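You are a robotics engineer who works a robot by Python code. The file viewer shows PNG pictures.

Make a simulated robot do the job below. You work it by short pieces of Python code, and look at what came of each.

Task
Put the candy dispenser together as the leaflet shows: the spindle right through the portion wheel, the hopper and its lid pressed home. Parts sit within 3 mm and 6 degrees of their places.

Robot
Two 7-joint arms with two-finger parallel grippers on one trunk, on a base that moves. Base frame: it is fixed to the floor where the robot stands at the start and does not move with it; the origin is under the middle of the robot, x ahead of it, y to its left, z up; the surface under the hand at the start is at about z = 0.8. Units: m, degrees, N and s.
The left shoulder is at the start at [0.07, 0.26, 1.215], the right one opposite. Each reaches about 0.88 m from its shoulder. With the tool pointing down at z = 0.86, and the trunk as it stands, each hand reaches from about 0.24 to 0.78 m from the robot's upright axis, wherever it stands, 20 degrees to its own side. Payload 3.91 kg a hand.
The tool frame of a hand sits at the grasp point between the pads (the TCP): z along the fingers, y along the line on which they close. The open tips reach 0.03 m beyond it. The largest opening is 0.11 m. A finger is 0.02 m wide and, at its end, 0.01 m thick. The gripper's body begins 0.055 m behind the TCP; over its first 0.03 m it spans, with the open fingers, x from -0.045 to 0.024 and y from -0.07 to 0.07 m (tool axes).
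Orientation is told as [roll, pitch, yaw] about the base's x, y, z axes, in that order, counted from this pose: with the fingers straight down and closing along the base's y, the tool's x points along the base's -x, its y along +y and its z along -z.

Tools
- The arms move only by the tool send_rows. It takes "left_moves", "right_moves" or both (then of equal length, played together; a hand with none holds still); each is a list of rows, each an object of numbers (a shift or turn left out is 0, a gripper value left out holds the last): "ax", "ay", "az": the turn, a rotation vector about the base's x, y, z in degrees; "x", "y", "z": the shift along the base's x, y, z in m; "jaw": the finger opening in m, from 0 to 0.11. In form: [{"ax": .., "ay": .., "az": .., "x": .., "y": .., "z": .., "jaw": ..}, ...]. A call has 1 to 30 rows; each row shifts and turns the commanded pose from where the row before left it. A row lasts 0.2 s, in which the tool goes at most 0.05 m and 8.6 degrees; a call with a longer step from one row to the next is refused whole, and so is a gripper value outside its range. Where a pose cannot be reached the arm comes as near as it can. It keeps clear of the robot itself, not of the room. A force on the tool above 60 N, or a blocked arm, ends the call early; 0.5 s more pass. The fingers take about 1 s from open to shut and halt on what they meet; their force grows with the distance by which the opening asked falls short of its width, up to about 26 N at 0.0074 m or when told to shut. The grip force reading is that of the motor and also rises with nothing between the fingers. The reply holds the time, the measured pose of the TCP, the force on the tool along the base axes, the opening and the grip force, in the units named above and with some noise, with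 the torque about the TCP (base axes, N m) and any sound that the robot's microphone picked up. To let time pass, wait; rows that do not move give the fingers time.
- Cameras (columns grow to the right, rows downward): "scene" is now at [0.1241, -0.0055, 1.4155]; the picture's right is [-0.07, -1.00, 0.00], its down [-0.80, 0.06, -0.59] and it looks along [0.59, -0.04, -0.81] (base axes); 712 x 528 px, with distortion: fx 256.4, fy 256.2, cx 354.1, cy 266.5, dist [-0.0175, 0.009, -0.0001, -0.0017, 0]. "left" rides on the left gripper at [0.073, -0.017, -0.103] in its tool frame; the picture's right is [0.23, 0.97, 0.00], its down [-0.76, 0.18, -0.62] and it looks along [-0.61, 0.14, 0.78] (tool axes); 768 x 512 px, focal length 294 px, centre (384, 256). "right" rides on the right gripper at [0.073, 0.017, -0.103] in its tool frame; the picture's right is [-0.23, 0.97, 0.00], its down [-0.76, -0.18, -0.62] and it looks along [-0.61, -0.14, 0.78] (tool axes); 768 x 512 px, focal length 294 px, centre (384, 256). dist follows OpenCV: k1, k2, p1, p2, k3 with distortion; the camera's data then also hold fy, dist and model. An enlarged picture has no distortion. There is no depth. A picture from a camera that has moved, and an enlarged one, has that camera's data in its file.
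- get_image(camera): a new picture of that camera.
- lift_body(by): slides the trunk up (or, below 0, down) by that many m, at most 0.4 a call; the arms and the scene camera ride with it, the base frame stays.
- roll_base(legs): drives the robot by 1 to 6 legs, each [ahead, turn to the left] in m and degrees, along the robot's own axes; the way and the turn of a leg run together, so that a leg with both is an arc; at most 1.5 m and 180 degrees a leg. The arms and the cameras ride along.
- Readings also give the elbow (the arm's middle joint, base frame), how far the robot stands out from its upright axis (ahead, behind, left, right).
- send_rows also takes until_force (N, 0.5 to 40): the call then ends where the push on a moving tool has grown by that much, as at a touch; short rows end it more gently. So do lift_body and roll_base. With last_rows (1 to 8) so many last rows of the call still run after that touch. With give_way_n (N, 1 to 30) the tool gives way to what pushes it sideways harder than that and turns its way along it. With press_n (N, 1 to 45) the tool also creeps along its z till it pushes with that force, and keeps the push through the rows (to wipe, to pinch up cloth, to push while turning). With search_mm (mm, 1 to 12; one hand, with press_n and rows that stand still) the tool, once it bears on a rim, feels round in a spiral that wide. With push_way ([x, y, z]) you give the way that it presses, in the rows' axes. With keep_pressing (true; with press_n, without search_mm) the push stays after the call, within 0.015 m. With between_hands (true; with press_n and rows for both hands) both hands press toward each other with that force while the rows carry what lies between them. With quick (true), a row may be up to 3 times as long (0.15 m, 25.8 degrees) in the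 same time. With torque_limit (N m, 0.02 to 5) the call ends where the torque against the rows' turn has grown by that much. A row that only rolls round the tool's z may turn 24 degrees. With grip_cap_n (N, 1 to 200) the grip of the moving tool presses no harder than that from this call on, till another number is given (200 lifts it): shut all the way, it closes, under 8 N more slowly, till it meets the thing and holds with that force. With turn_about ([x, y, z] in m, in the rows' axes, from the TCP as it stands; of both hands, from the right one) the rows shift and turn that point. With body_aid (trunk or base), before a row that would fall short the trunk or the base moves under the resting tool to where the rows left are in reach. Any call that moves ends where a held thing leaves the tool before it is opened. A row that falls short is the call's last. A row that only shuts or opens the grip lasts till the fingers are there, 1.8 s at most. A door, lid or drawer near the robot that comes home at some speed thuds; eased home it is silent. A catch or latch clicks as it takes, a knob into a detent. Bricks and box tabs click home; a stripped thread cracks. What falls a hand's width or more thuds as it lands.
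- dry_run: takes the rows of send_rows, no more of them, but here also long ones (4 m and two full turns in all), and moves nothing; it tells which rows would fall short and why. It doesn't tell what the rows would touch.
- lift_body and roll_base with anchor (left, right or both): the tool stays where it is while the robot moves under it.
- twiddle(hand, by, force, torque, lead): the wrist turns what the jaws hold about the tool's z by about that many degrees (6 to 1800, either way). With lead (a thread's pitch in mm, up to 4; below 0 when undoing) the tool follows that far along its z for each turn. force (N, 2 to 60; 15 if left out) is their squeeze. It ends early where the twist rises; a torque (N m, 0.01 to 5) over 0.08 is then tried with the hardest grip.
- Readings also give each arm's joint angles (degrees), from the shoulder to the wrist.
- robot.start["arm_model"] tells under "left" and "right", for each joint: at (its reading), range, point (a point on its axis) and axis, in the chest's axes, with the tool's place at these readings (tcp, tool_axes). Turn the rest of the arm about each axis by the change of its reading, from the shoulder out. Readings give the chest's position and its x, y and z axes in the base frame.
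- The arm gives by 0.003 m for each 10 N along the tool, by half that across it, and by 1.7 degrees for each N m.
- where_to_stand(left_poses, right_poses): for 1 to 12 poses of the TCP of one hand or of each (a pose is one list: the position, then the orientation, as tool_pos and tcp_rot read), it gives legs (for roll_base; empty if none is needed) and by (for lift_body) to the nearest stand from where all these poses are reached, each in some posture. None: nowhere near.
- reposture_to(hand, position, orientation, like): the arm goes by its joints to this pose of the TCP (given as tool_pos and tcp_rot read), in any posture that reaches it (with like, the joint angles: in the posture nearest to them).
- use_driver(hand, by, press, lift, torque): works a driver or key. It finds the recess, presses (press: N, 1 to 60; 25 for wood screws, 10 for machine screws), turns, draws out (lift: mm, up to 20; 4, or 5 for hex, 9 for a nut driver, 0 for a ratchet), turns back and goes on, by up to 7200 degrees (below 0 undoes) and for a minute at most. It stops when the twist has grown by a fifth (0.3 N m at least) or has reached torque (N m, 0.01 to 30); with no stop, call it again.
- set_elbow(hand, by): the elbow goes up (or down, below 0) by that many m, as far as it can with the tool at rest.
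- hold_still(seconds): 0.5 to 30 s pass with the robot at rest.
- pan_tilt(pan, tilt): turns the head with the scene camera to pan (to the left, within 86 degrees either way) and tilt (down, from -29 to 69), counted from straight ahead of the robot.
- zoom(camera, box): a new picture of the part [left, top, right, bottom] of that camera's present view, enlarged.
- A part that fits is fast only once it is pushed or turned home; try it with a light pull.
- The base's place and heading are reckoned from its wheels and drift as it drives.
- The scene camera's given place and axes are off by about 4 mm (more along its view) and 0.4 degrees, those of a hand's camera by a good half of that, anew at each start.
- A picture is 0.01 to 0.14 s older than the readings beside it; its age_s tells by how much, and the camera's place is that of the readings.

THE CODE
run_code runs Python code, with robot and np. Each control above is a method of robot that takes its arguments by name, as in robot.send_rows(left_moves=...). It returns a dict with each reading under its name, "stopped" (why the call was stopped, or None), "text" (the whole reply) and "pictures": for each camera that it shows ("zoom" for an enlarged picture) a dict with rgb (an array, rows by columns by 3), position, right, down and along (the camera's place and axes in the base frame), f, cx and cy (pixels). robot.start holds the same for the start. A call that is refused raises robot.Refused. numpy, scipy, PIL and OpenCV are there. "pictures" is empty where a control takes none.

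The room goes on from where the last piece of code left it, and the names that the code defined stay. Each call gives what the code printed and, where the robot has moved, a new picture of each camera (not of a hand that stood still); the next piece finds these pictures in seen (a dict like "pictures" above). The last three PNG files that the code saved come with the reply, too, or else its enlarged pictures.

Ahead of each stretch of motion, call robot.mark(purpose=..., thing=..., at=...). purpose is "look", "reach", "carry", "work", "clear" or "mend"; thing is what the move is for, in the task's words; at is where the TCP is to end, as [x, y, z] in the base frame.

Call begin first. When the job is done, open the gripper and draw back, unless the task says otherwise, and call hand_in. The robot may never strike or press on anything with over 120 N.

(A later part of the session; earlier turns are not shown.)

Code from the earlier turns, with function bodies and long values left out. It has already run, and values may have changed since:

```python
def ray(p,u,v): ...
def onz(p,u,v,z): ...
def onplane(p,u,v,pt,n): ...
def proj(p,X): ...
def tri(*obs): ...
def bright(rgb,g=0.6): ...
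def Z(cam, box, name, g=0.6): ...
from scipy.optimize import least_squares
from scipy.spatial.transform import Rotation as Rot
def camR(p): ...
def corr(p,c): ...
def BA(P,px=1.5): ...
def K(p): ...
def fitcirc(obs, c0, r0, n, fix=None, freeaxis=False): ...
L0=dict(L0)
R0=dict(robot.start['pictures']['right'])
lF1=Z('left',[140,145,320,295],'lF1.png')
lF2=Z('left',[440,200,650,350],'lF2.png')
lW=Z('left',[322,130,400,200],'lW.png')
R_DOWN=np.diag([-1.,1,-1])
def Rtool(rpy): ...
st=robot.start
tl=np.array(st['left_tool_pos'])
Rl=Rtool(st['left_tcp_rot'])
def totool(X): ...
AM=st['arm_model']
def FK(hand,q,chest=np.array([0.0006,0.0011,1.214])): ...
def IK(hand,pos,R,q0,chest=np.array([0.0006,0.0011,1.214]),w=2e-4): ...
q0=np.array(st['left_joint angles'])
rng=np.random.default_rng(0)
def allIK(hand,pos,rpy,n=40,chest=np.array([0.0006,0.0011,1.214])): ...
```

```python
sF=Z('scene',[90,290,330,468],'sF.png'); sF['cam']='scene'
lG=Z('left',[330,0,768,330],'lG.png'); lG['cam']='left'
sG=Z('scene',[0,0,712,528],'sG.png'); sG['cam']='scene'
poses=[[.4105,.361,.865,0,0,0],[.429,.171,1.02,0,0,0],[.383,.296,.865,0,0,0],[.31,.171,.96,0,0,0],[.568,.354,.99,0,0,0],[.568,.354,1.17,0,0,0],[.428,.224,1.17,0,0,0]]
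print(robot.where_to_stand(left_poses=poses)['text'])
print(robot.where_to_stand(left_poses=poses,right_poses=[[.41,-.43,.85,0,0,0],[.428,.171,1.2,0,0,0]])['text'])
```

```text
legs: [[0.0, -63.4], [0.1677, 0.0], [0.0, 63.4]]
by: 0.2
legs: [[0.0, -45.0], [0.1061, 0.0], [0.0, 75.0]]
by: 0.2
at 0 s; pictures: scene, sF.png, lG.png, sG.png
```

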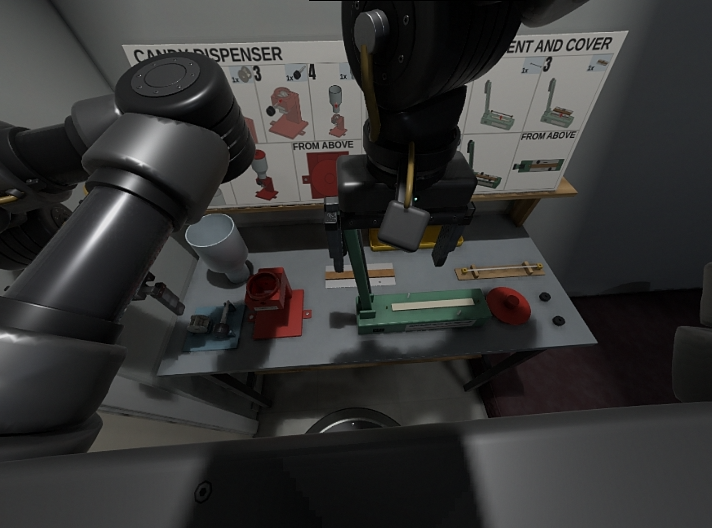

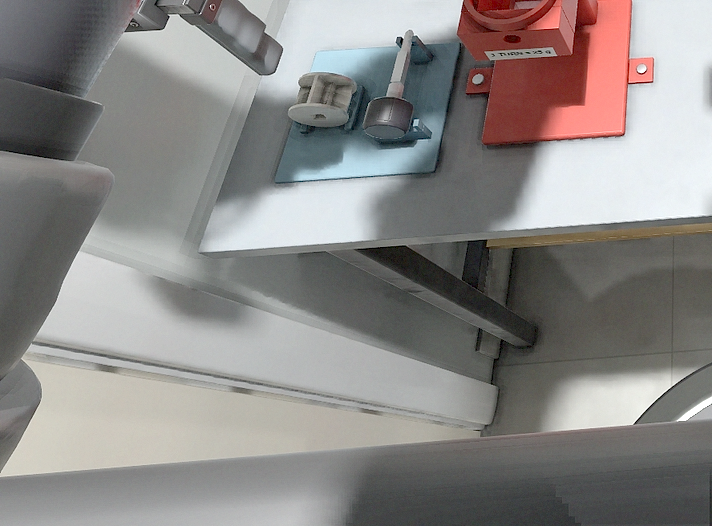

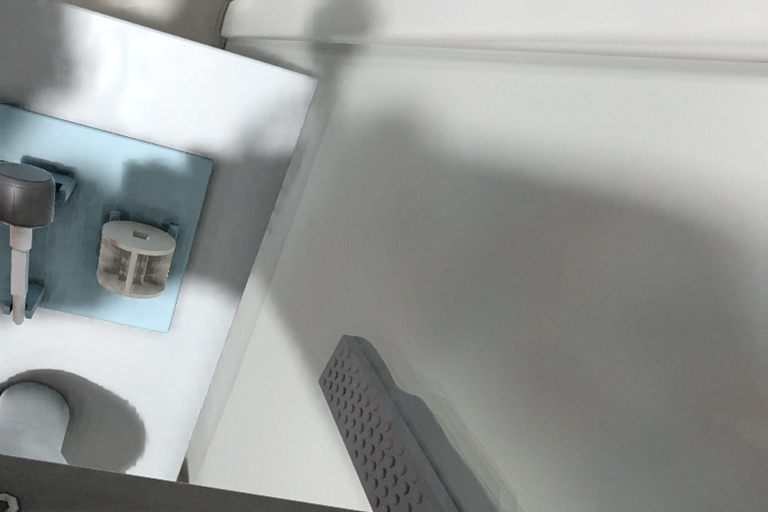

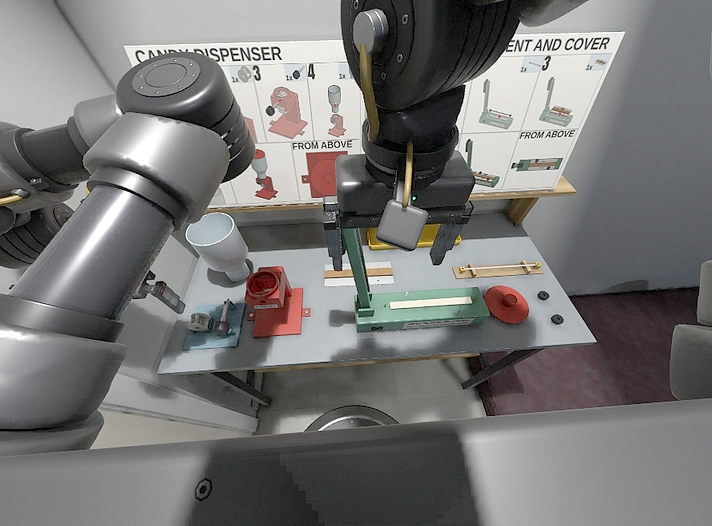

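```python
for uv in [(497,392),(490,425),(500,357),(513,250),(478,352)]: print(uv,onz(K(sF),*uv,0.0))
for uv in [(205,207),(577,193),(562,177)]: print('shelf',[onz(K(sG),*uv,z).round(3) for z in (.9,.95,1.0)])
# fast FK / IK
def mk(hand):
    m=AM[hand]; A=np.array(m['axis'],float); A/=np.linalg.norm(A,axis=1)[:,None]
    return A,np.array(m['point'],float),np.array(m['at'],float),np.array(m['tcp'],float),np.array(m['tool_axes'],float).T,np.array(m['range'],float)
MM={h:mk(h) for h in ('left','right')}
def rod(a,t):
    Kx=np.array([[0,-a[2],a[1]],[a[2],0,-a[0]],[-a[1],a[0],0]]); return np.eye(3)+np.sin(t)*Kx+(1-np.cos(t))*Kx@Kx
def fk(hand,q):
    A,Pn,at,tcp,Rt,_=MM[hand]; R=np.eye(3); t=np.zeros(3); pts=np.zeros((7,3)); ax=np.zeros((7,3))
    for i in range(7):
        pts[i]=R@Pn[i]+t; ax[i]=R@A[i]
        Ri=rod(A[i],np.radians(q[i]-at[i])); t=R@(Pn[i]-Ri@Pn[i])+t; R=R@Ri
    return R@tcp+t,R@Rt,pts,ax
def ik(hand,pos,R,q,it=60,null=0.0):
    rg=MM[hand][5]; q=np.array(q,float); mid=rg.mean(1); half=(rg[:,1]-rg[:,0])/2
    for _ in range(it):
        p,Rr,pts,ax=fk(hand,q)
        e=np.r_[pos-p,Rot.from_matrix(R@Rr.T).as_rotvec()*0.3]
        if np.linalg.norm(e)<2e-4 and (null==0 or _>8): break
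        J=np.vstack([np.cross(ax,p-pts).T,ax.T*0.3]); free=np.ones(7,bool)
        for k in range(4):
            Jf=J*free; Ji=Jf.T@np.linalg.inv(Jf@Jf.T+1e-5*np.eye(6)); dq=Ji@e
            if null and _<=8: dq=dq+(np.eye(7)-Ji@Jf)@(-null*((q-mid)/half)**7*free)
            dq=np.degrees(dq); dq*=min(1,15/max(np.abs(dq).max(),1e-9))
            bad=((q+dq<rg[:,0])&(q<=rg[:,0]+1e-6))|((q+dq>rg[:,1])&(q>=rg[:,1]-1e-6))
            if not (bad&free).any(): break
            free&=~bad
        q=np.clip(q+dq,rg[:,0],rg[:,1])
    p,Rr,pts,ax=fk(hand,q)
    return q,np.linalg.norm(np.r_[pos-p,Rot.from_matrix(R@Rr.T).as_rotvec()*0.3]),pts
def Rz(d): return Rot.from_euler('z',d,degrees=True).as_matrix()
def sols(hand,pos,rpy,chest,hd=0,n=60):
    rg=MM[hand][5]; out=[]
    for i in range(n):
        q,e,pts=ik(hand,Rz(-hd)@(np.array(pos)-chest),Rz(-hd)@Rtool(rpy),rng.uniform(rg[:,0],rg[:,1]))
        if e<1e-3 and all(np.abs(q-o[0]).max()>18 for o in out): out.append((q,Rz(hd)@pts[3]+chest))
    out.sort(key=lambda o:o[0][2]); return out
for ch in ([0,0,1.414],[-.12,0,1.414]):
  print('chest',ch)
  for ps in [poses[0],poses[1],poses[3],poses[5],poses[6]]:
    print(ps)
    for q,el in sols('left',ps[:3],ps[3:],np.array(ch)): print('    ',q.round(0),el.round(3))
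```

```text
(497, 392) [0.274  0.4497 0.    ]
(490, 425) [0.2296 0.4541 0.    ]
(500, 357) [0.3239 0.4522 0.    ]
(513, 250) [0.492  0.4537 0.    ]
(478, 352) [0.3339 0.4898 0.    ]
shelf [array([0.758, 0.406, 0.9  ]), array([0.697, 0.367, 0.95 ]), array([0.635, 0.327, 1.   ])]
shelf [array([ 0.733, -0.759,  0.9  ]), array([ 0.674, -0.686,  0.95 ]), array([ 0.615, -0.613,  1.   ])]
shelf [array([ 0.818, -0.759,  0.9  ]), array([ 0.751, -0.686,  0.95 ]), array([ 0.684, -0.613,  1.   ])]
chest [0, 0, 1.414]
[0.4105, 0.361, 0.865, 0, 0, 0]
     [  79.   38. -142.   96.  -32.  -14.  144.] [0.367 0.48  1.33 ]
     [  63.   47. -110.   94.  -50.  -20.  133.] [0.313 0.518 1.278]
     [ 29.  44. -49.  89. -78. -39. 115.] [0.227 0.506 1.172]
     [   9.   15.  -17.   87.   84. -107.  -68.] [0.157 0.348 1.055]
     [   4.    9.   -5.   93.   56. -102.  -51.] [0.13  0.319 1.044]
     [  2.   4.   7.  96.  24. -99. -31.] [0.113 0.291 1.038]
     [  16.   -8.   50.   87.  -84. -107.   35.] [0.191 0.234 1.055]
     [  42.  -22.   71.   88.   83.  -43. -145.] [0.319 0.144 1.152]
     [  66.  -20.  115.   93.   58.  -24. -161.] [0.398 0.158 1.252]
[0.429, 0.171, 1.02, 0, 0, 0]
[0.31, 0.171, 0.96, 0, 0, 0]
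     [  88.    9. -143.  127.  -44.  -30. -165.] [0.445 0.302 1.376]
     [  68.   24. -109.  126.  -79.  -33. -168.] [0.397 0.385 1.269]
[0.568, 0.354, 1.17, 0, 0, 0]
     [ 118.   33. -141.   92.  -55.   22.  145.] [0.372 0.449 1.545]
     [ 100.   41. -103.   86.  -84.    8.  135.] [0.373 0.485 1.458]
     [-63. 147.  40.  92. -55.  22. 145.] [0.372 0.45  1.544]
     [  98.  -20.   99.   86.   84.    8. -156.] [0.434 0.161 1.457]
     [ 112.  -15.  127.   91.   58.   21. -165.] [0.422 0.188 1.535]
[0.428, 0.224, 1.17, 0, 0, 0]
chest [-0.12, 0, 1.414]
[0.4105, 0.361, 0.865, 0, 0, 0]
     [  65.   35. -104.   64.  -55.   -7.  120.] [0.243 0.452 1.267]
     [ 54.  35. -78.  60. -66. -20. 108.] [0.217 0.454 1.227]
     [ 40.  30. -39.  56. -77. -44.  91.] [0.185 0.432 1.171]
     [ 26.   2.   5.  63.  59. -89. -64.] [0.145 0.273 1.089]
     [ 20.   4.  11.  73.   1. -93. -13.] [0.107 0.294 1.07 ]
     [ 26.  11.  16.  61. -66. -87.  47.] [0.139 0.341 1.095]
     [ 23.   7.  19.  67. -47. -91.  27.] [0.123 0.317 1.081]
     [  41.  -10.   42.   54.   79.  -57. -106.] [0.216 0.215 1.147]
     [  49.  -13.   63.   56.   76.  -41. -117.] [0.24  0.2   1.177]
     [  57.  -15.   84.   59.   70.  -26. -128.] [0.264 0.195 1.211]
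     [  80.   -3.  147.   70.   32.    7. -166.] [0.318 0.256 1.323]
[0.429, 0.171, 1.02, 0, 0, 0]
     [  97.   12. -135.   88.  -47.    8.  166.] [0.324 0.32  1.438]
     [ 75.  21. -90.  80. -82. -12. 149.] [0.303 0.364 1.322]
[0.31, 0.171, 0.96, 0, 0, 0]
     [  78.   23. -114.  105.  -65.  -18.  170.] [0.298 0.382 1.327]
     [ 64.  26. -90. 102. -84. -26. 165.] [0.266 0.398 1.257]
[0.568, 0.354, 1.17, 0, 0, 0]
     [ 105.   15. -147.   48.  -55.   45.  129.] [0.313 0.344 1.487]
     [  97.   13. -127.   26.  -80.   35.  104.] [0.324 0.32  1.44 ]
     [  96.    6.  125.   21.   82.   35. -118.] [0.323 0.326 1.433]
[0.428, 0.224, 1.17, 0, 0, 0]
     [ 114.   23. -128.   99.  -59.   17.  163.] [0.285 0.387 1.54 ]
     [ 98.  29. -99.  94. -84.   7. 155.] [0.293 0.416 1.458]
at 0 s; pictures: none, as the robot has not moved
```

```python
def rows_between(p0,R0,wps):
    rows=[];p=np.array(p0,float);R=R0
    for q,Rq in wps:
        d=np.array(q)-p; w=np.degrees(Rot.from_matrix(Rq@R.T).as_rotvec())
        rows.append(dict(x=float(d[0]),y=float(d[1]),z=float(d[2]),ax=float(w[0]),ay=float(w[1]),az=float(w[2]))); p=np.array(q,float);R=Rq
    return rows
job=[([.41,.33,1.06],0),([.4105,.361,.865],0),([.4105,.361,1.02],0),([.429,.171,1.02],0),([.429,.171,.975],0),([.429,.171,1.02],0),([.383,.296,1.0],0),([.383,.296,.865],0),([.35,.296,.96],0),([.31,.171,.96],0),([.383,.171,.96],0),([.383,.171,1.05],0),
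     ([.54,.255,1.04],-30),([.54,.255,.99],-30),([.54,.255,1.18],-30),([.40,.125,1.17],-30),([.428,.171,1.22],-30)]
job2=[([.428,.171,1.25],-30),([.41,-.2,1.25],-45),([.41,-.43,1.0],-60),([.41,-.43,.85],-60)]
def simpath(hand,q,wps,chest,hd,verbose=True):
    p,R,_,_=fk(hand,q); out=[]
    for w,yaw in wps:
        pt=Rz(-hd)@(np.array(w)-chest); Rt=Rz(-hd)@Rtool([0,0,yaw]); rv=Rot.from_matrix(Rt@R.T).as_rotvec()
        n=int(np.linalg.norm(pt-p)/.03)+2
        for k in range(1,n+1):
            q,e,pts=ik(hand,p+(pt-p)*k/n,Rot.from_rotvec(rv*k/n).as_matrix()@R,q,null=.05)
        p,R=pt,Rt
        if verbose: print(w,yaw,q.round(0),round(e,4),(Rz(hd)@pts[3]+chest).round(2))
    return q
for hd,bx,by,dz in [(40,0,0,.2),(35,.03,.01,.2),(40,0,0,.1),(45,0,0,.15)]:
    print('---',hd,bx,by,dz)
    q=simpath('right',np.array(st['right_joint angles']),job+job2,np.array([bx,by,1.214+dz]),hd,verbose=(dz==.2 and hd==40))
    wps=[(Rz(-hd)@(np.array(w)-[bx,by,dz]),Rtool([0,0,y-hd])) for w,y in job+job2]
    print(robot.dry_run(right_moves=rows_between(st['right_tool_pos'],Rtool(st['right_tcp_rot']),wps))['text'])
```

```text
--- 40 0 0 0.2
[0.41, 0.33, 1.06] 0 [  96.   -4. -121.   80.  -59.   11. -144.] 0.0 [0.47 0.13 1.44]
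[0.4105, 0.361, 0.865] 0 [  68.  -20. -138.   32.  -49.   19. -162.] 0.0 [0.37 0.16 1.26]
[0.4105, 0.361, 1.02] 0 [  89.  -10. -122.   66.  -60.   12. -151.] 0.0 [0.45 0.15 1.39]
[0.429, 0.171, 1.02] 0 [  90.   18. -119.  110.  -62.  -10. -140.] 0.0 [0.56 0.01 1.4 ]
[0.429, 0.171, 0.975] 0 [  84.   17. -119.  104.  -61.  -13. -145.] 0.0 [0.56 0.01 1.36]
[0.429, 0.171, 1.02] 0 [  88.   19. -117.  110.  -65.  -10. -141.] 0.0 [0.56 0.01 1.39]
[0.383, 0.296, 1.0] 0 [  86.   -1. -117.   85.  -63.   -2. -144.] 0.0 [0.49 0.11 1.37]
[0.383, 0.296, 0.865] 0 [  71.   -6. -125.   63.  -53.   -3. -156.] 0.0 [0.44 0.12 1.27]
[0.35, 0.296, 0.96] 0 [  80.   -4. -117.   82.  -63.   -6. -143.] 0.0 [0.47 0.12 1.34]
[0.31, 0.171, 0.96] 0 [  78.    5. -118.  112.  -67.  -22. -125.] 0.0 [0.5  0.08 1.32]
[0.383, 0.171, 0.96] 0 [  79.   14. -118.  107.  -64.  -18. -139.] 0.0 [0.54 0.03 1.33]
[0.383, 0.171, 1.05] 0 [  91.   14. -115.  118.  -68.  -10. -129.] 0.0 [0.55 0.04 1.41]
[0.54, 0.255, 1.04] -30 [  91.   13. -116.   77.  -64.    6. -135.] 0.0 [0.55 0.04 1.4 ]
[0.54, 0.255, 0.99] -30 [  85.   12. -118.   72.  -61.    4. -138.] 0.0 [0.54 0.05 1.37]
[0.54, 0.255, 1.18] -30 [ 107.   15. -116.   86.  -70.   18. -130.] 0.0 [0.54 0.02 1.51]
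[0.4, 0.125, 1.17] -30 [ 111.   22. -113.  133.  -66.    4.  -92.] 0.0 [ 0.56 -0.02  1.53]
[0.428, 0.171, 1.22] -30 [ 117.   20. -112.  122.  -66.   15. -100.] 0.0 [ 0.54 -0.02  1.57]
[0.428, 0.171, 1.25] -30 [ 121.   21. -112.  122.  -66.   19. -101.] 0.0 [ 0.53 -0.03  1.59]
[0.41, -0.2, 1.25] -45 [ 160.   73. -147.  144.  -84.   28. -122.] 0.0992 [ 0.5  -0.38  1.53]
[0.41, -0.43, 1.0] -60 [ -46.  109.  -70.  120.   28.  -13. -170.] 0.0 [ 0.51 -0.39  1.47]
[0.41, -0.43, 0.85] -60 [ -12.   84.  -83.   98.    6.  -13. -172.] 0.0 [ 0.45 -0.45  1.35]
right hand would fall short: row 19, 20, 21 (row 19: joint 4 at its end (1 is at the shoulder); short by 0.25 m and 10.0 degrees; another posture of the arm reaches the last pose; with body_aid the robot looks for a place from which the rows are in reach)
--- 35 0.03 0.01 0.2
right hand would fall short: row 2, 19, 20, 21 (row 2: the arm would meet the robot's body; short by 0.023 m and 0.0 degrees; another posture of the arm reaches the last pose; with body_aid the robot looks for a place from which the rows are in reach)
--- 40 0 0 0.1
right hand would fall short: row 19, 20, 21 (row 19: joint 3, 4 at its end (1 is at the shoulder); short by 0.205 m and 9.0 degrees; another posture of the arm reaches the last pose; with body_aid the robot looks for a place from which the rows are in reach)
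--- 45 0 0 0.15
right hand would fall short: row 19, 20, 21 (row 19: joint 4 at its end (1 is at the shoulder); short by 0.265 m and 10.0 degrees; another posture of the arm reaches the last pose; with body_aid the robot looks for a place from which the rows are in reach)
at 0 s; pictures: scene
```

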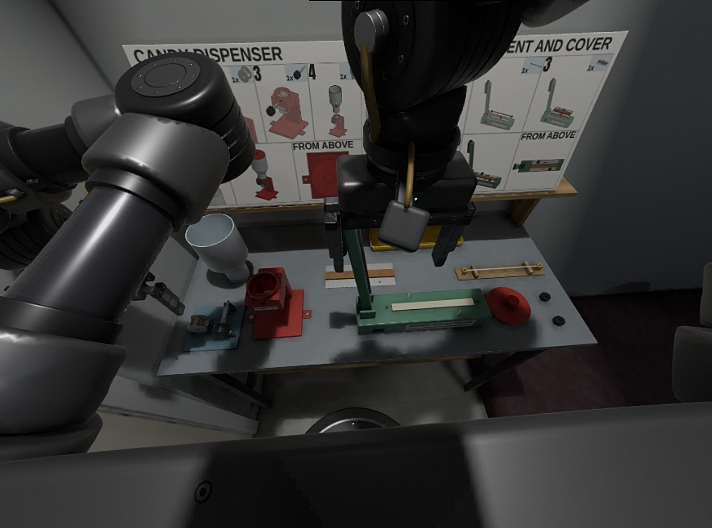

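```python
robot.mark(purpose='reach',thing='portion wheel',at=[0.41,0.361,0.87])
r=robot.lift_body(by=0.15); print(r['text'])
sH=Z('scene',[0,0,712,528],'sH.png'); sH['cam']='scene'
rH=robot.get_image(camera='right')['pictures']['right']; rH['cam']='right'
robot.mark(purpose='look',thing='wall beside the left arm',at=list(r['left_tool_pos']))
r=robot.pan_tilt(pan=50,tilt=62); print(r['text'])
```

```text
clock: 2.4
left_tool_pos: [0.3712, 0.3768, 1.1477]
left_tcp_rot: [0.1, 0.1, 0.0]
left_contact_force: [0.8, -0.4, -0.8]
left_torque: [0.0, 0.04, 0.0]
left_width: 0.1097
left_gripper_force: 0.0
left_joint angles: [101.8, -22.1, 92.1, 136.7, 83.7, 9.2, 155.1]
left_elbow: [0.4223, 0.1475, 1.4378]
right_tool_pos: [0.3113, -0.0573, 1.3454]
right_tcp_rot: [0.1, 0.1, 0.1]
right_contact_force: [0.4, 1.0, -0.3]
right_torque: [-0.01, 0.03, 0.01]
right_width: 0.1102
right_gripper_force: 0.0
right_joint angles: [125.8, 10.4, -72.5, 127.9, -83.7, 41.7, -144.4]
right_elbow: [0.3706, -0.2966, 1.593]
trunk travel left (down, up): [-0.875, 0.065]
robot x, y, heading: [0.0028, -0.0, 0.1]
stands out: [0.499, 0.284, 0.446, 0.376]
chest position: [0.0017, 0.0007, 1.3637]
chest axes: [[1.0, 0.0, -0.0006], [0.0, 1.0, -0.0001], [0.0006, 0.0001, 1.0]]
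head pan, tilt: [-4.3, 53.8]
clock: 4.0
left_tool_pos: [0.3699, 0.3751, 1.1499]
left_tcp_rot: [0.1, 0.0, 0.0]
left_contact_force: [-0.1, -1.0, 0.4]
left_torque: [-0.01, -0.02, 0.02]
left_width: 0.1097
left_gripper_force: 0.0
left_joint angles: [101.8, -22.1, 92.0, 136.7, 83.7, 9.3, 155.1]
left_elbow: [0.4223, 0.1475, 1.4378]
right_tool_pos: [0.3103, -0.0573, 1.3457]
right_tcp_rot: [0.1, 0.0, 0.1]
right_contact_force: [0.0, 1.1, 0.7]
right_torque: [-0.01, 0.0, -0.01]
right_width: 0.1102
right_gripper_force: 0.1
right_joint angles: [125.8, 10.4, -72.5, 127.9, -83.7, 41.8, -144.4]
right_elbow: [0.3706, -0.2966, 1.593]
trunk travel left (down, up): [-0.875, 0.065]
robot x, y, heading: [0.0028, -0.0, 0.1]
stands out: [0.498, 0.284, 0.446, 0.377]
chest position: [0.0003, -0.0003, 1.3628]
chest axes: [[1.0, 0.0, -0.0002], [0.0, 1.0, 0.0], [0.0002, 0.0, 1.0]]
head pan, tilt: [50.0, 62.0]
at 4 s; pictures: scene, right, left, sH.png
```

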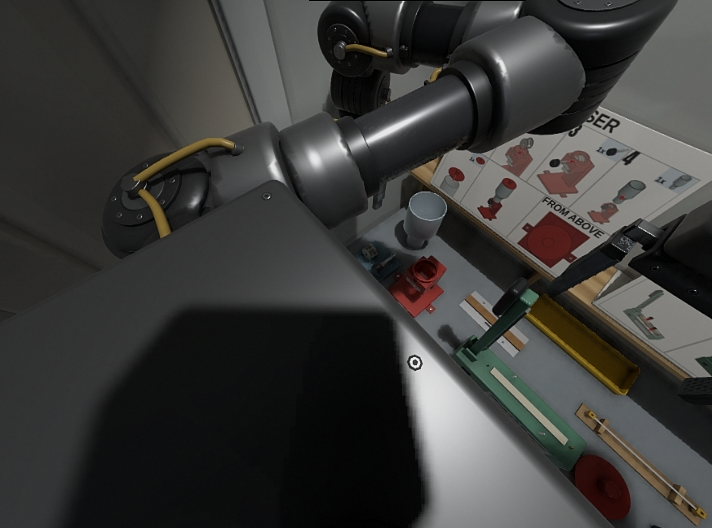

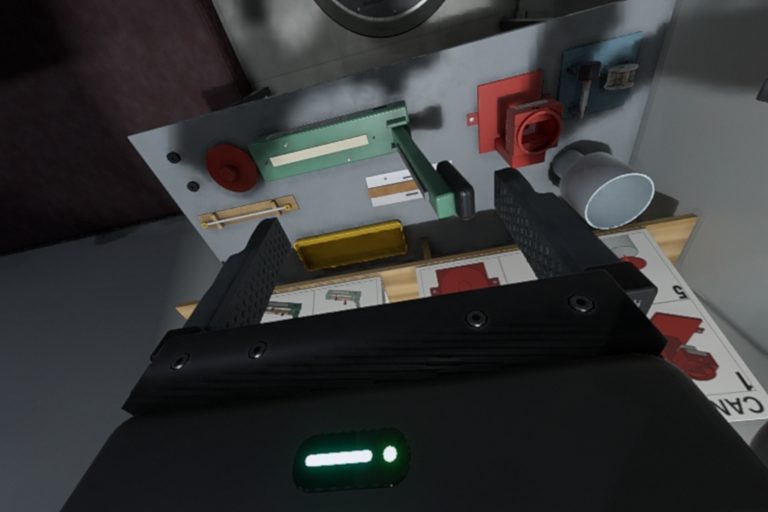

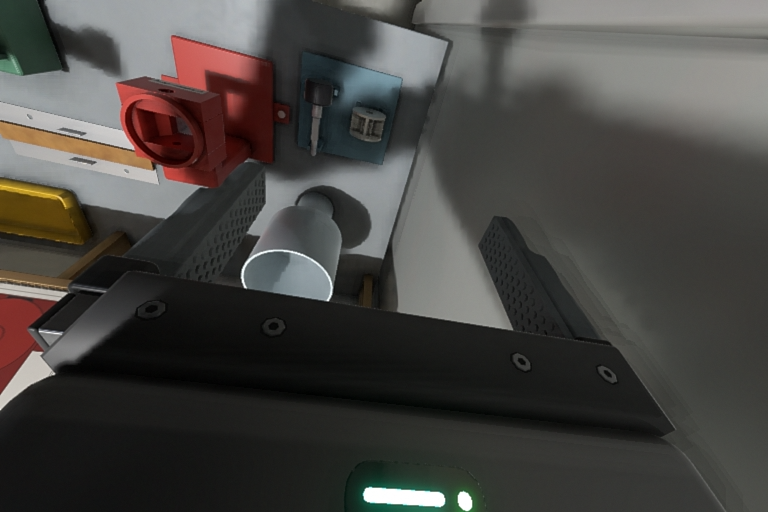

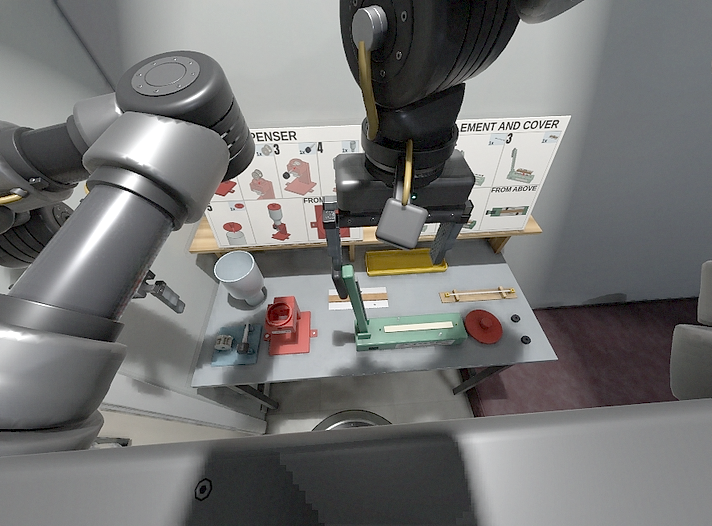

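```python
sI=Z('scene',[430,125,600,250],'sI.png'); sI['cam']='scene'
lI=Z('left',[105,65,240,185],'lI.png'); lI['cam']='left'
rI=Z('right',[635,280,768,425],'rI.png'); rI['cam']='right'
sS=seen['scene']; sS=dict(sS); sS['cam']='scene'
for uv in [(128,443),(98,442)]: print('handle',[onz(K(sH),*uv,z).round(3) for z in (.95,1.0,1.05)])
print('sealer top',tri((K(sH),348,270),(K(rH),446,208),(K(sS),531,295)))
```

```text
handle [array([0.17 , 0.446, 0.95 ]), array([0.167, 0.41 , 1.   ]), array([0.163, 0.373, 1.05 ])]
handle [array([0.176, 0.507, 0.95 ]), array([0.172, 0.465, 1.   ]), array([0.168, 0.424, 1.05 ])]
sealer top (array([ 0.4032, -0.0115,  1.1721]), array([1.5, 0.6, 0.9]))
at 4 s; pictures: sI.png, lI.png, rI.png
```

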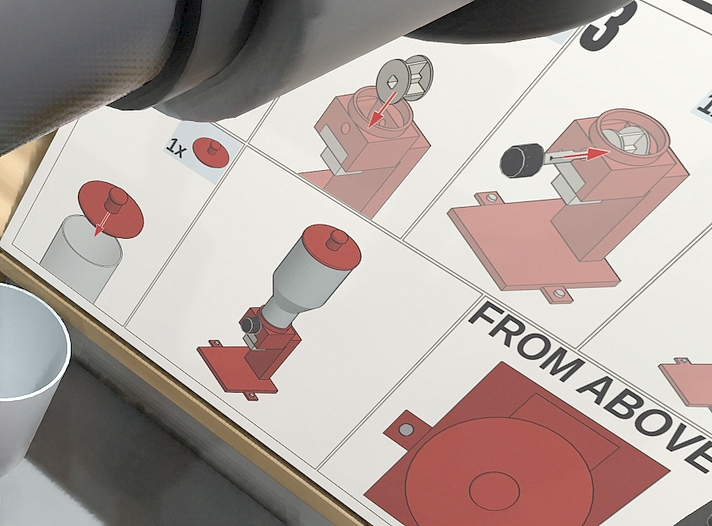

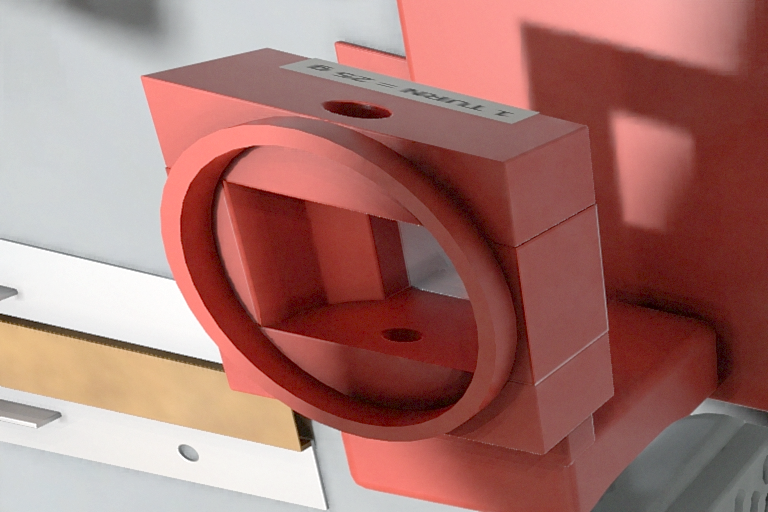

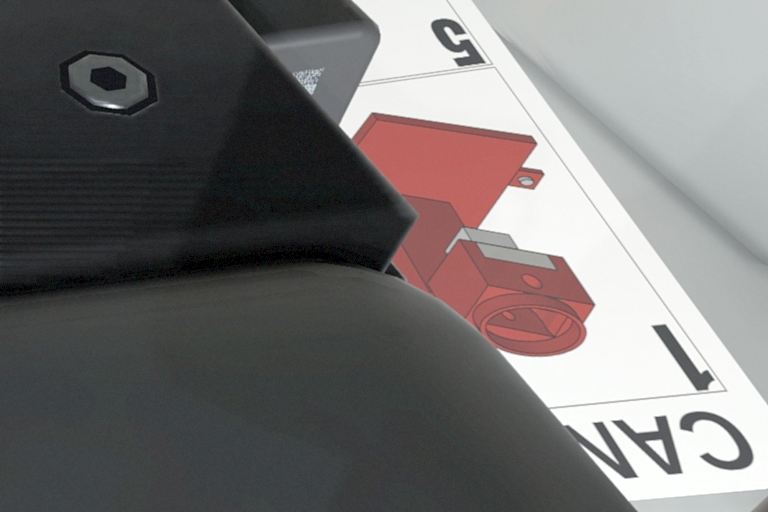

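```python
S=r
for yaws in ([0,0,0,0],[-10,-20,-30,-40],[-20,-45,-60,-70]):
    wl=list(zip([[.30,.335,.98],[.21,.305,.85],[.14,.29,.68],[.09,.29,.53]],yaws))
    simpath('left',np.array(S['left_joint angles']),wl,np.array(S['chest position']),0)
    print(robot.dry_run(left_moves=rows_between(S['left_tool_pos'],Rtool(S['left_tcp_rot']),[(w,Rtool([0,0,y])) for w,y in wl]))['text'])
```

```text
[0.3, 0.335, 0.98] 0 [ 91. -17. 128. 139.  63. -27. 155.] 0.0 [0.44 0.17 1.35]
[0.21, 0.305, 0.85] 0 [ 65. -21. 135. 129.  58. -51. 168.] 0.0 [0.39 0.14 1.19]
[0.14, 0.29, 0.68] 0 [ 46.  -9. 147. 100.  43. -54. 172.] 0.052 [0.32 0.22 1.08]
[0.09, 0.29, 0.53] 0 [ 31.  -5. 147.  77.  35. -51. 172.] 0.1271 [0.24 0.25 1.03]
left hand would fall short: row 3, 4 (row 3: joint 3, 7 at its end (1 is at the shoulder); short by 0.155 m and 0.0 degrees; another posture of the arm reaches the last pose; with body_aid the robot looks for a place from which the rows are in reach)
[0.3, 0.335, 0.98] -10 [ 91. -17. 128. 139.  62. -27. 145.] 0.0 [0.44 0.17 1.35]
[0.21, 0.305, 0.85] -20 [ 65. -21. 135. 129.  58. -51. 148.] 0.0 [0.39 0.14 1.19]
[0.14, 0.29, 0.68] -30 [ 45. -19. 147.  98.  18. -50. 172.] 0.0045 [0.31 0.15 1.09]
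[0.09, 0.29, 0.53] -40 [ 22. -10. 147.  53.   4. -29. 172.] 0.0003 [0.19 0.21 1.  ]
left hand would fall short: row 3, 4 (row 3: the arm would meet the robot's body; short by 0.076 m and 4.0 degrees; another posture of the arm reaches the last pose; with body_aid the robot looks for a place from which the rows are in reach)
[0.3, 0.335, 0.98] -20 [ 91. -17. 129. 139.  62. -27. 135.] 0.0 [0.44 0.17 1.35]
[0.21, 0.305, 0.85] -45 [ 65. -21. 135. 129.  58. -52. 123.] 0.0 [0.39 0.14 1.19]
[0.14, 0.29, 0.68] -60 [ 43. -22. 145.  98.  16. -50. 147.] 0.0 [0.3  0.14 1.09]
[0.09, 0.29, 0.53] -70 [ 19. -13. 138.  53.   4. -30. 152.] 0.0 [0.17 0.19 1.  ]
left hand would fall short: row 3, 4 (row 3: the arm would meet the robot's body; short by 0.076 m and 6.0 degrees; another posture of the arm reaches the last pose; with body_aid the robot looks for a place from which the rows are in reach)
at 4 s; pictures: scene
```

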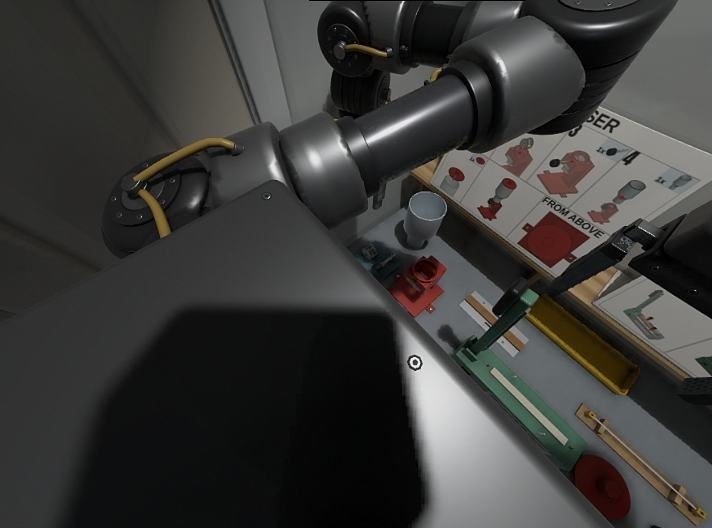

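```python
def dry(hand,S,wl):
    rows=rows_between(S[hand+'_tool_pos'],Rtool(S[hand+'_tcp_rot']),[(w,Rtool(y if hasattr(y,'__len__') else [0,0,y])) for w,y in wl])
    return robot.dry_run(**{hand+'_moves':rows})['text']
for pts in ([[.30,.335,.98],[.22,.32,.85],[.21,.32,.68],[.19,.32,.55],[.10,.31,.50]],
            [[.30,.335,.98],[.22,.31,.85],[.21,.30,.68],[.19,.30,.55],[.10,.30,.50]],
            [[.30,.345,.98],[.22,.335,.85],[.21,.34,.68],[.17,.34,.55],[.10,.33,.49]],
            [[.30,.345,.98],[.22,.335,.85],[.21,.36,.68],[.15,.36,.55],[.08,.33,.485]]):
  for yaws in ([-20,-45,-60,-70,-80],):
    wl=list(zip(pts,yaws)); print(pts,dry('left',S,wl))
```

```text
[[0.3, 0.335, 0.98], [0.22, 0.32, 0.85], [0.21, 0.32, 0.68], [0.19, 0.32, 0.55], [0.1, 0.31, 0.5]] every row is in reach
[[0.3, 0.335, 0.98], [0.22, 0.31, 0.85], [0.21, 0.3, 0.68], [0.19, 0.3, 0.55], [0.1, 0.3, 0.5]] every row is in reach
[[0.3, 0.345, 0.98], [0.22, 0.335, 0.85], [0.21, 0.34, 0.68], [0.17, 0.34, 0.55], [0.1, 0.33, 0.49]] every row is in reach
[[0.3, 0.345, 0.98], [0.22, 0.335, 0.85], [0.21, 0.36, 0.68], [0.15, 0.36, 0.55], [0.08, 0.33, 0.485]] every row is in reach
at 4 s; pictures: scene
```

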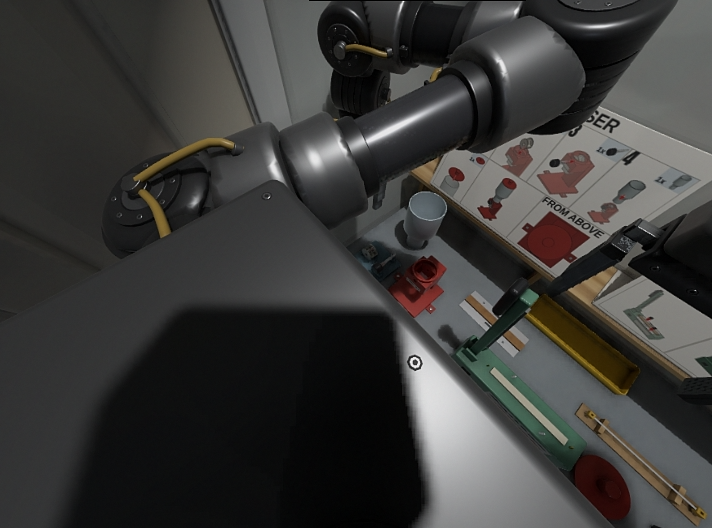

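```python
for pts,yaws in (([[.30,.33,.98],[.215,.305,.85],[.185,.305,.70],[.14,.305,.57],[.09,.305,.50]],[-5,-12,-30,-48,-55]),
                 ([[.30,.33,.98],[.215,.305,.85],[.195,.305,.70],[.155,.305,.57],[.09,.305,.50]],[-5,-12,-30,-48,-55])):
    wl=list(zip(pts,yaws)); print(pts,dry('left',S,wl))
    q=np.array(S['left_joint angles'])
    for w in wl:
        q=simpath('left',q,[w],np.array(S['chest position']),0,False); print(q.round(0),(fk('left',q)[2][3:6]+S['chest position']).round(3).tolist())
```

```text
[[0.3, 0.33, 0.98], [0.215, 0.305, 0.85], [0.185, 0.305, 0.7], [0.14, 0.305, 0.57], [0.09, 0.305, 0.5]] every row is in reach
[ 91. -18. 128. 139.  62. -27. 151.] [[0.438, 0.167, 1.349], [0.333, 0.345, 1.239], [0.3, 0.33, 1.17]]
[ 65. -22. 135. 129.  57. -51. 157.] [[0.388, 0.141, 1.193], [0.274, 0.317, 1.089], [0.215, 0.305, 1.04]]
[ 51. -17. 147. 100.  23. -46. 167.] [[0.34, 0.163, 1.114], [0.239, 0.289, 0.944], [0.185, 0.305, 0.89]]
[ 31. -13. 144.  67.  11. -34. 163.] [[0.243, 0.195, 1.031], [0.177, 0.283, 0.824], [0.14, 0.305, 0.76]]
[ 14.  -6. 141.  35.   5. -20. 162.] [[0.14, 0.242, 0.99], [0.112, 0.289, 0.763], [0.09, 0.305, 0.69]]
[[0.3, 0.33, 0.98], [0.215, 0.305, 0.85], [0.195, 0.305, 0.7], [0.155, 0.305, 0.57], [0.09, 0.305, 0.5]] every row is in reach
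[ 91. -18. 128. 139.  62. -27. 151.] [[0.438, 0.167, 1.349], [0.333, 0.345, 1.239], [0.3, 0.33, 1.17]]
[ 65. -22. 135. 129.  57. -51. 157.] [[0.388, 0.141, 1.193], [0.274, 0.317, 1.089], [0.215, 0.305, 1.04]]
[ 52. -17. 146. 100.  24. -45. 167.] [[0.343, 0.163, 1.117], [0.247, 0.289, 0.945], [0.195, 0.305, 0.89]]
[ 32. -13. 144.  66.  11. -32. 163.] [[0.249, 0.195, 1.034], [0.191, 0.284, 0.826], [0.155, 0.305, 0.76]]
[ 14.  -6. 141.  35.   5. -20. 162.] [[0.14, 0.242, 0.99], [0.112, 0.289, 0.763], [0.09, 0.305, 0.69]]
at 4 s; pictures: scene
```

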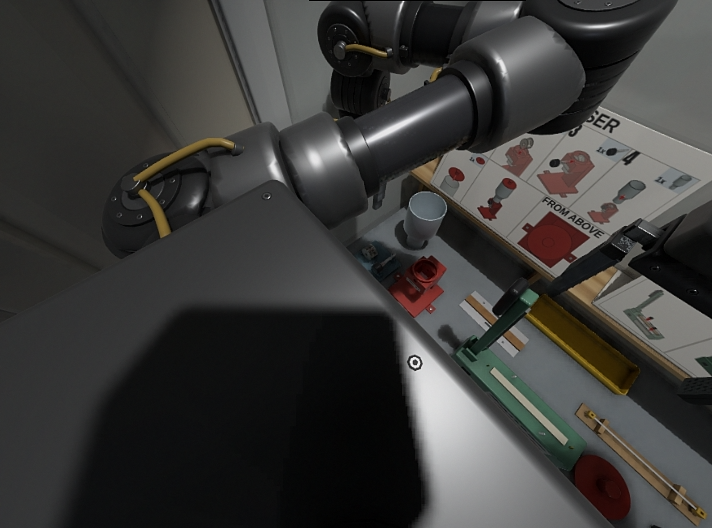

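```python
lJ=Z('left',[215,175,410,305],'lJ.png'); lJ['cam']='left'
lK=Z('left',[270,70,405,160],'lK.png'); lK['cam']='left'
rJ=Z('right',[465,25,675,165],'rJ.png'); rJ['cam']='right'
from scipy.spatial.transform import Slerp
from scipy.interpolate import PchipInterpolator
def plan(p0,R0,wps,vmax=0.04,wmax=7.0,jaw0=None,jaw=None,jaw_span=(0,1),ease=2,nmin=1):
    """smooth rows through waypoints (pos, R)"""
    Ps=np.array([p0]+[w[0] for w in wps],float); Rs=Rot.from_matrix([R0]+[w[1] for w in wps])
    seg=[max(np.linalg.norm(Ps[i+1]-Ps[i])/vmax,np.degrees((Rs[i+1]*Rs[i].inv()).magnitude())/wmax,1e-3) for i in range(len(wps))]
    s=np.r_[0,np.cumsum(seg)]
    cs=PchipInterpolator(s,Ps) if len(s)>2 else (lambda t: Ps[0]+np.outer(t/s[-1],Ps[1]-Ps[0]))
    sl=Slerp(s,Rs)
    n=max(int(np.ceil(s[-1]))+(ease if s[-1]>1 else 0),nmin)
    while True:
        v=np.minimum(1,np.minimum(np.arange(1,n+1),np.arange(n,0,-1))/(ease+1.)); t=np.clip(np.r_[0,np.cumsum(v)]/v.sum()*s[-1],0,s[-1])
        Q=cs(t); RR=sl(t); d=np.diff(Q,axis=0); w=np.degrees((RR[1:]*RR[:-1].inv()).as_rotvec())
        if np.linalg.norm(d,axis=1).max()<=0.0495 and np.linalg.norm(w,axis=1).max()<=8.5: break
        n+=1
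    rows=[]
    for i in range(n):
        row=dict(zip(('x','y','z','ax','ay','az'),[float(round(a,6)) for a in (*d[i],*w[i])]))
        if jaw is not None:
            if jaw0 is None: row['jaw']=float(jaw)
            else:
                a=np.clip(((i+1)/n-jaw_span[0])/(jaw_span[1]-jaw_span[0]),0,1); row['jaw']=float(np.clip(jaw0+(jaw-jaw0)*a,0,0.11))
        rows.append(row)
    return rows
def brief(S,hand='right'):
    print('stopped',S['stopped'],'| t',S['clock'],'| pos',S[hand+'_tool_pos'],'rot',S[hand+'_tcp_rot'],'F',S[hand+'_contact_force'],'T',S[hand+'_torque'],'w',S[hand+'_width'],'g',S[hand+'_gripper_force'],'\n q',S[hand+'_joint angles'],'elbow',S[hand+'_elbow'],'chest',S['chest position'])
    extra=[l for l in S['text'].split('\n') if not l.startswith(('left_','right_','clock','trunk','robot x','stands','chest','head'))]
    if extra: print(extra)
def go(hand,wps,send={},**kw):
    global S
    wps=[(np.array(w,float),(y if isinstance(y,np.ndarray) and y.shape==(3,3) else Rtool(y if hasattr(y,'__len__') else [0,0,y]))) for w,y in wps]
    rows=plan(np.array(S[hand+'_tool_pos']),Rtool(S[hand+'_tcp_rot']),wps,**kw)
    assert len(rows)<=30,len(rows)
    d=robot.dry_run(**{hand+'_moves':rows})['text']
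    if 'every row is in reach' not in d: print('NOT SENT:',d); return None
    S=robot.send_rows(**{hand+'_moves':rows},**send); brief(S,hand); return S
robot.mark(purpose='clear',thing='idle left arm, away from the wall',at=[.09,.305,.50])
go('left',list(zip([[.30,.33,.98],[.215,.305,.85],[.185,.305,.70],[.14,.305,.57],[.09,.305,.50]],[-5,-12,-30,-48,-55])),vmax=.04)
print(S['stands out'])
```

```text
stopped None | t 8.7 | pos [0.0874, 0.3056, 0.5005] rot [-0.1, 0.4, -55.0] F [0.2, 0.6, 1.7] T [-0.04, 0.04, 0.0] w 0.1097 g 0.1 
 q [14.1, -6.1, 139.9, 35.3, 4.8, -20.2, 163.6] elbow [0.139, 0.2383, 0.9902] chest [0.0014, 0.0015, 1.3648]
["left joints allow a turn about the tool's z of: [360.0, -10.0]"]
[0.455, 0.284, 0.379, 0.376]
at 9 s; pictures: scene, left, lJ.png, lK.png, rJ.png
```

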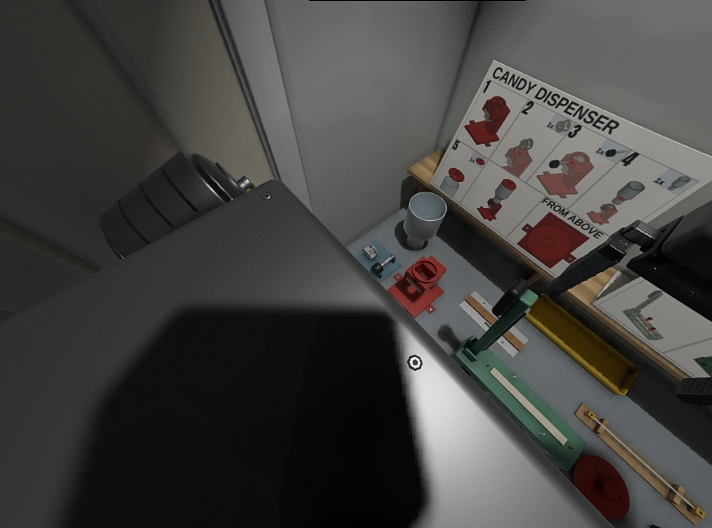

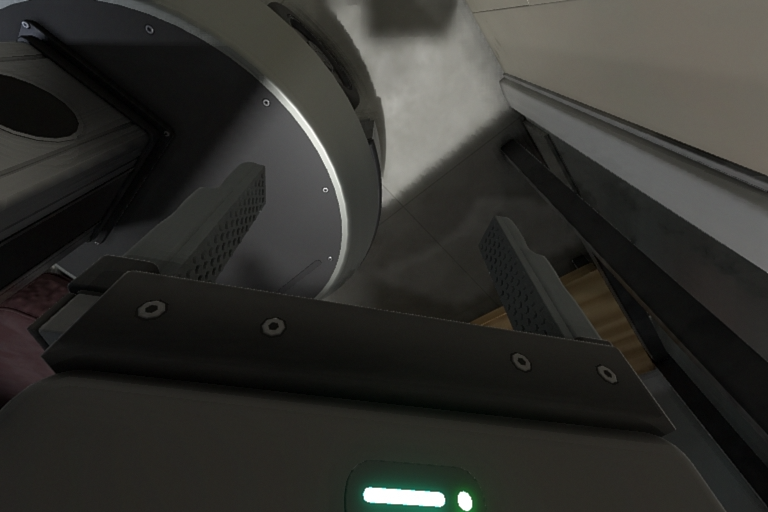

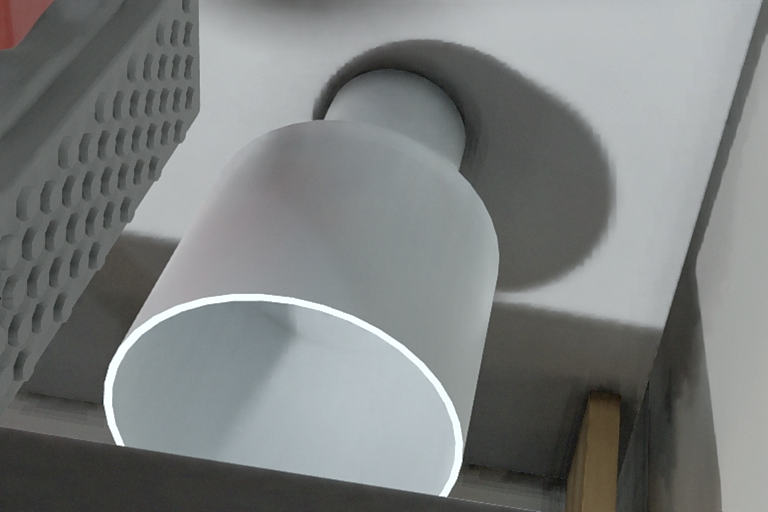

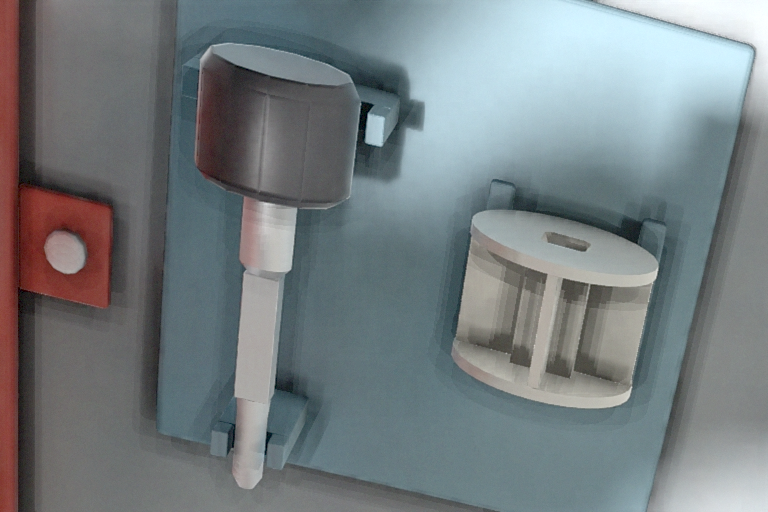

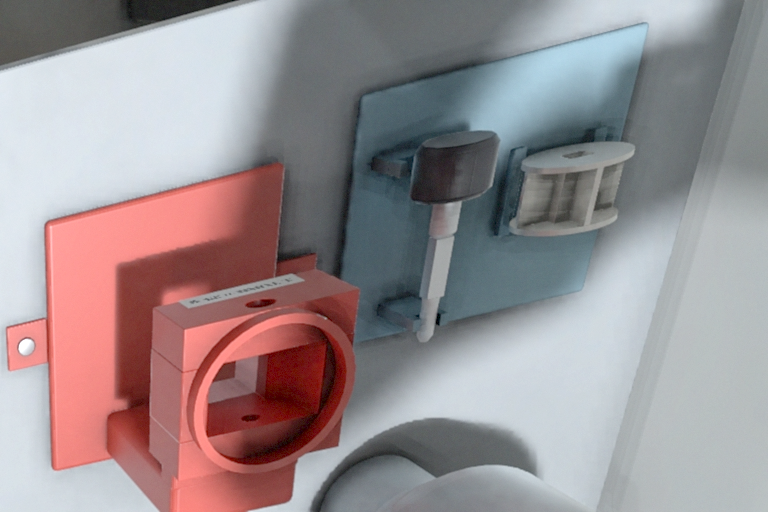

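```python
sL=Z('scene',[440,55,710,270],'sL.png',g=1.0); sL['cam']='scene'
sM=Z('scene',[345,185,495,325],'sM.png'); sM['cam']='scene'
robot.mark(purpose='reach',thing='portion wheel',at=[0.41,0.361,0.87])
S=robot.roll_base(legs=[[0,42]]); brief(S); print(S['robot x, y, heading'],S['stands out'])
S=robot.pan_tilt(pan=-8,tilt=58); brief(S)
```

```text
stopped None | t 11.5 | pos [0.2658, 0.1715, 1.3452] rot [-0.1, 0.0, 43.3] F [-0.9, -0.1, -0.5] T [0.02, -0.03, 0.03] w 0.1102 g 0.1 
 q [125.6, 10.4, -72.5, 128.2, -83.6, 41.5, -144.2] elbow [0.4741, 0.0377, 1.5923] chest [0.0013, 0.0016, 1.3648]
[0.003, -0.0001, 43.3] [0.456, 0.284, 0.379, 0.376]
stopped None | t 13.2 | pos [0.2661, 0.1711, 1.3452] rot [-0.1, 0.0, 43.3] F [-0.1, 0.8, -0.4] T [0.0, -0.02, -0.02] w 0.1102 g 0.0 
 q [125.6, 10.4, -72.5, 128.2, -83.6, 41.5, -144.2] elbow [0.4747, 0.0375, 1.5933] chest [0.0016, 0.0013, 1.3648]
at 13 s; pictures: scene, right, left, sL.png, sM.png
```

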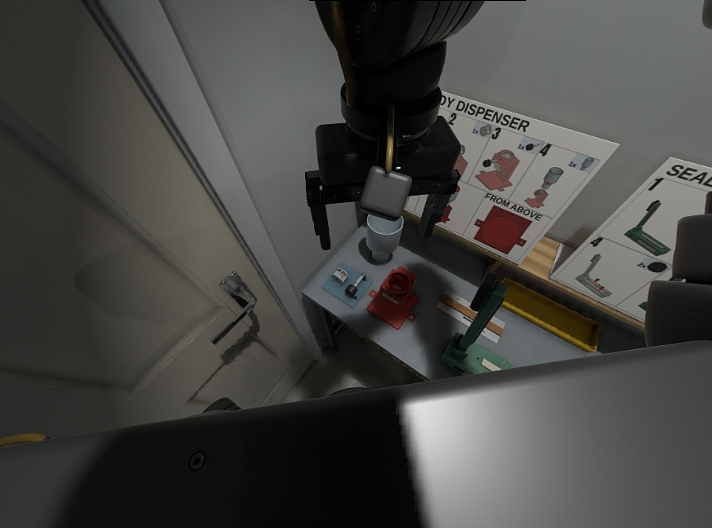

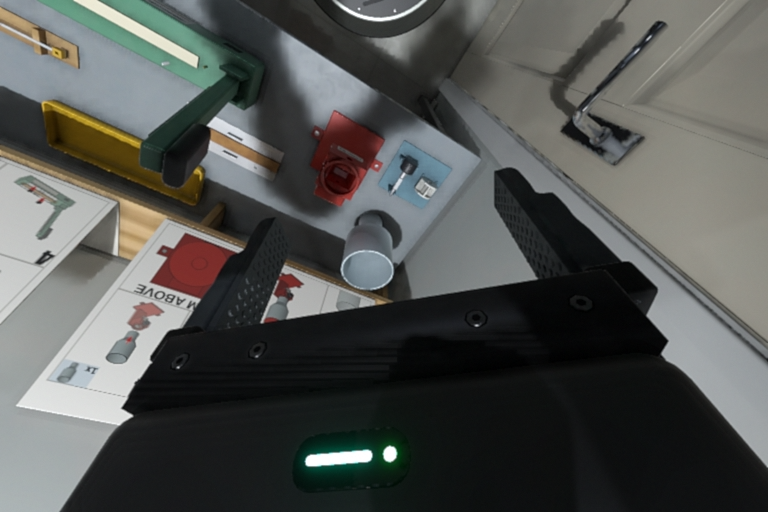

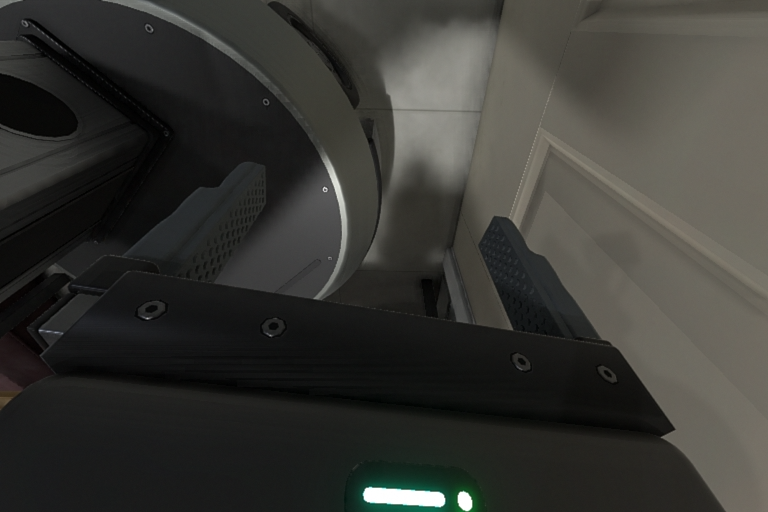

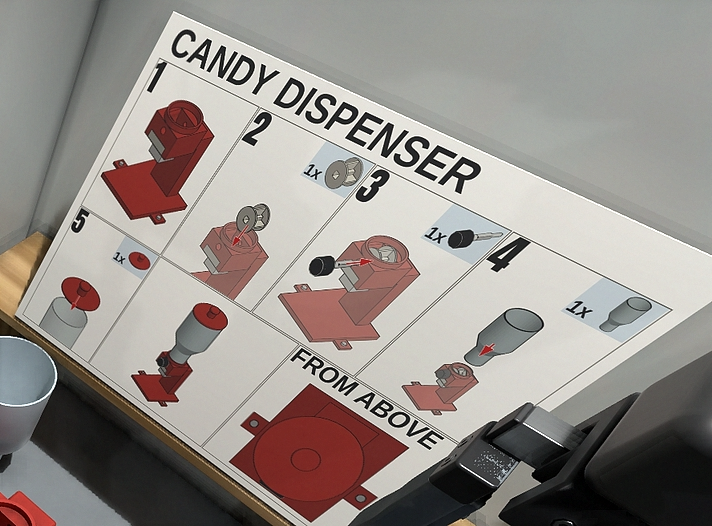

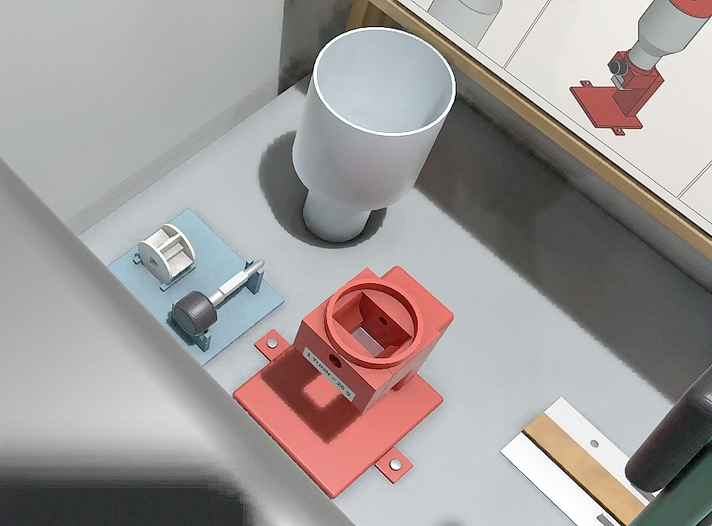

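```python
sN=Z('scene',[312,250,432,339],'sN.png'); sN['cam']='scene'
rN=Z('right',[300,105,460,212],'rN.png'); rN['cam']='right'
rO=Z('right',[305,205,440,295],'rO.png'); rO['cam']='right'
```

```text
at 13 s; pictures: sN.png, rN.png, rO.png
```

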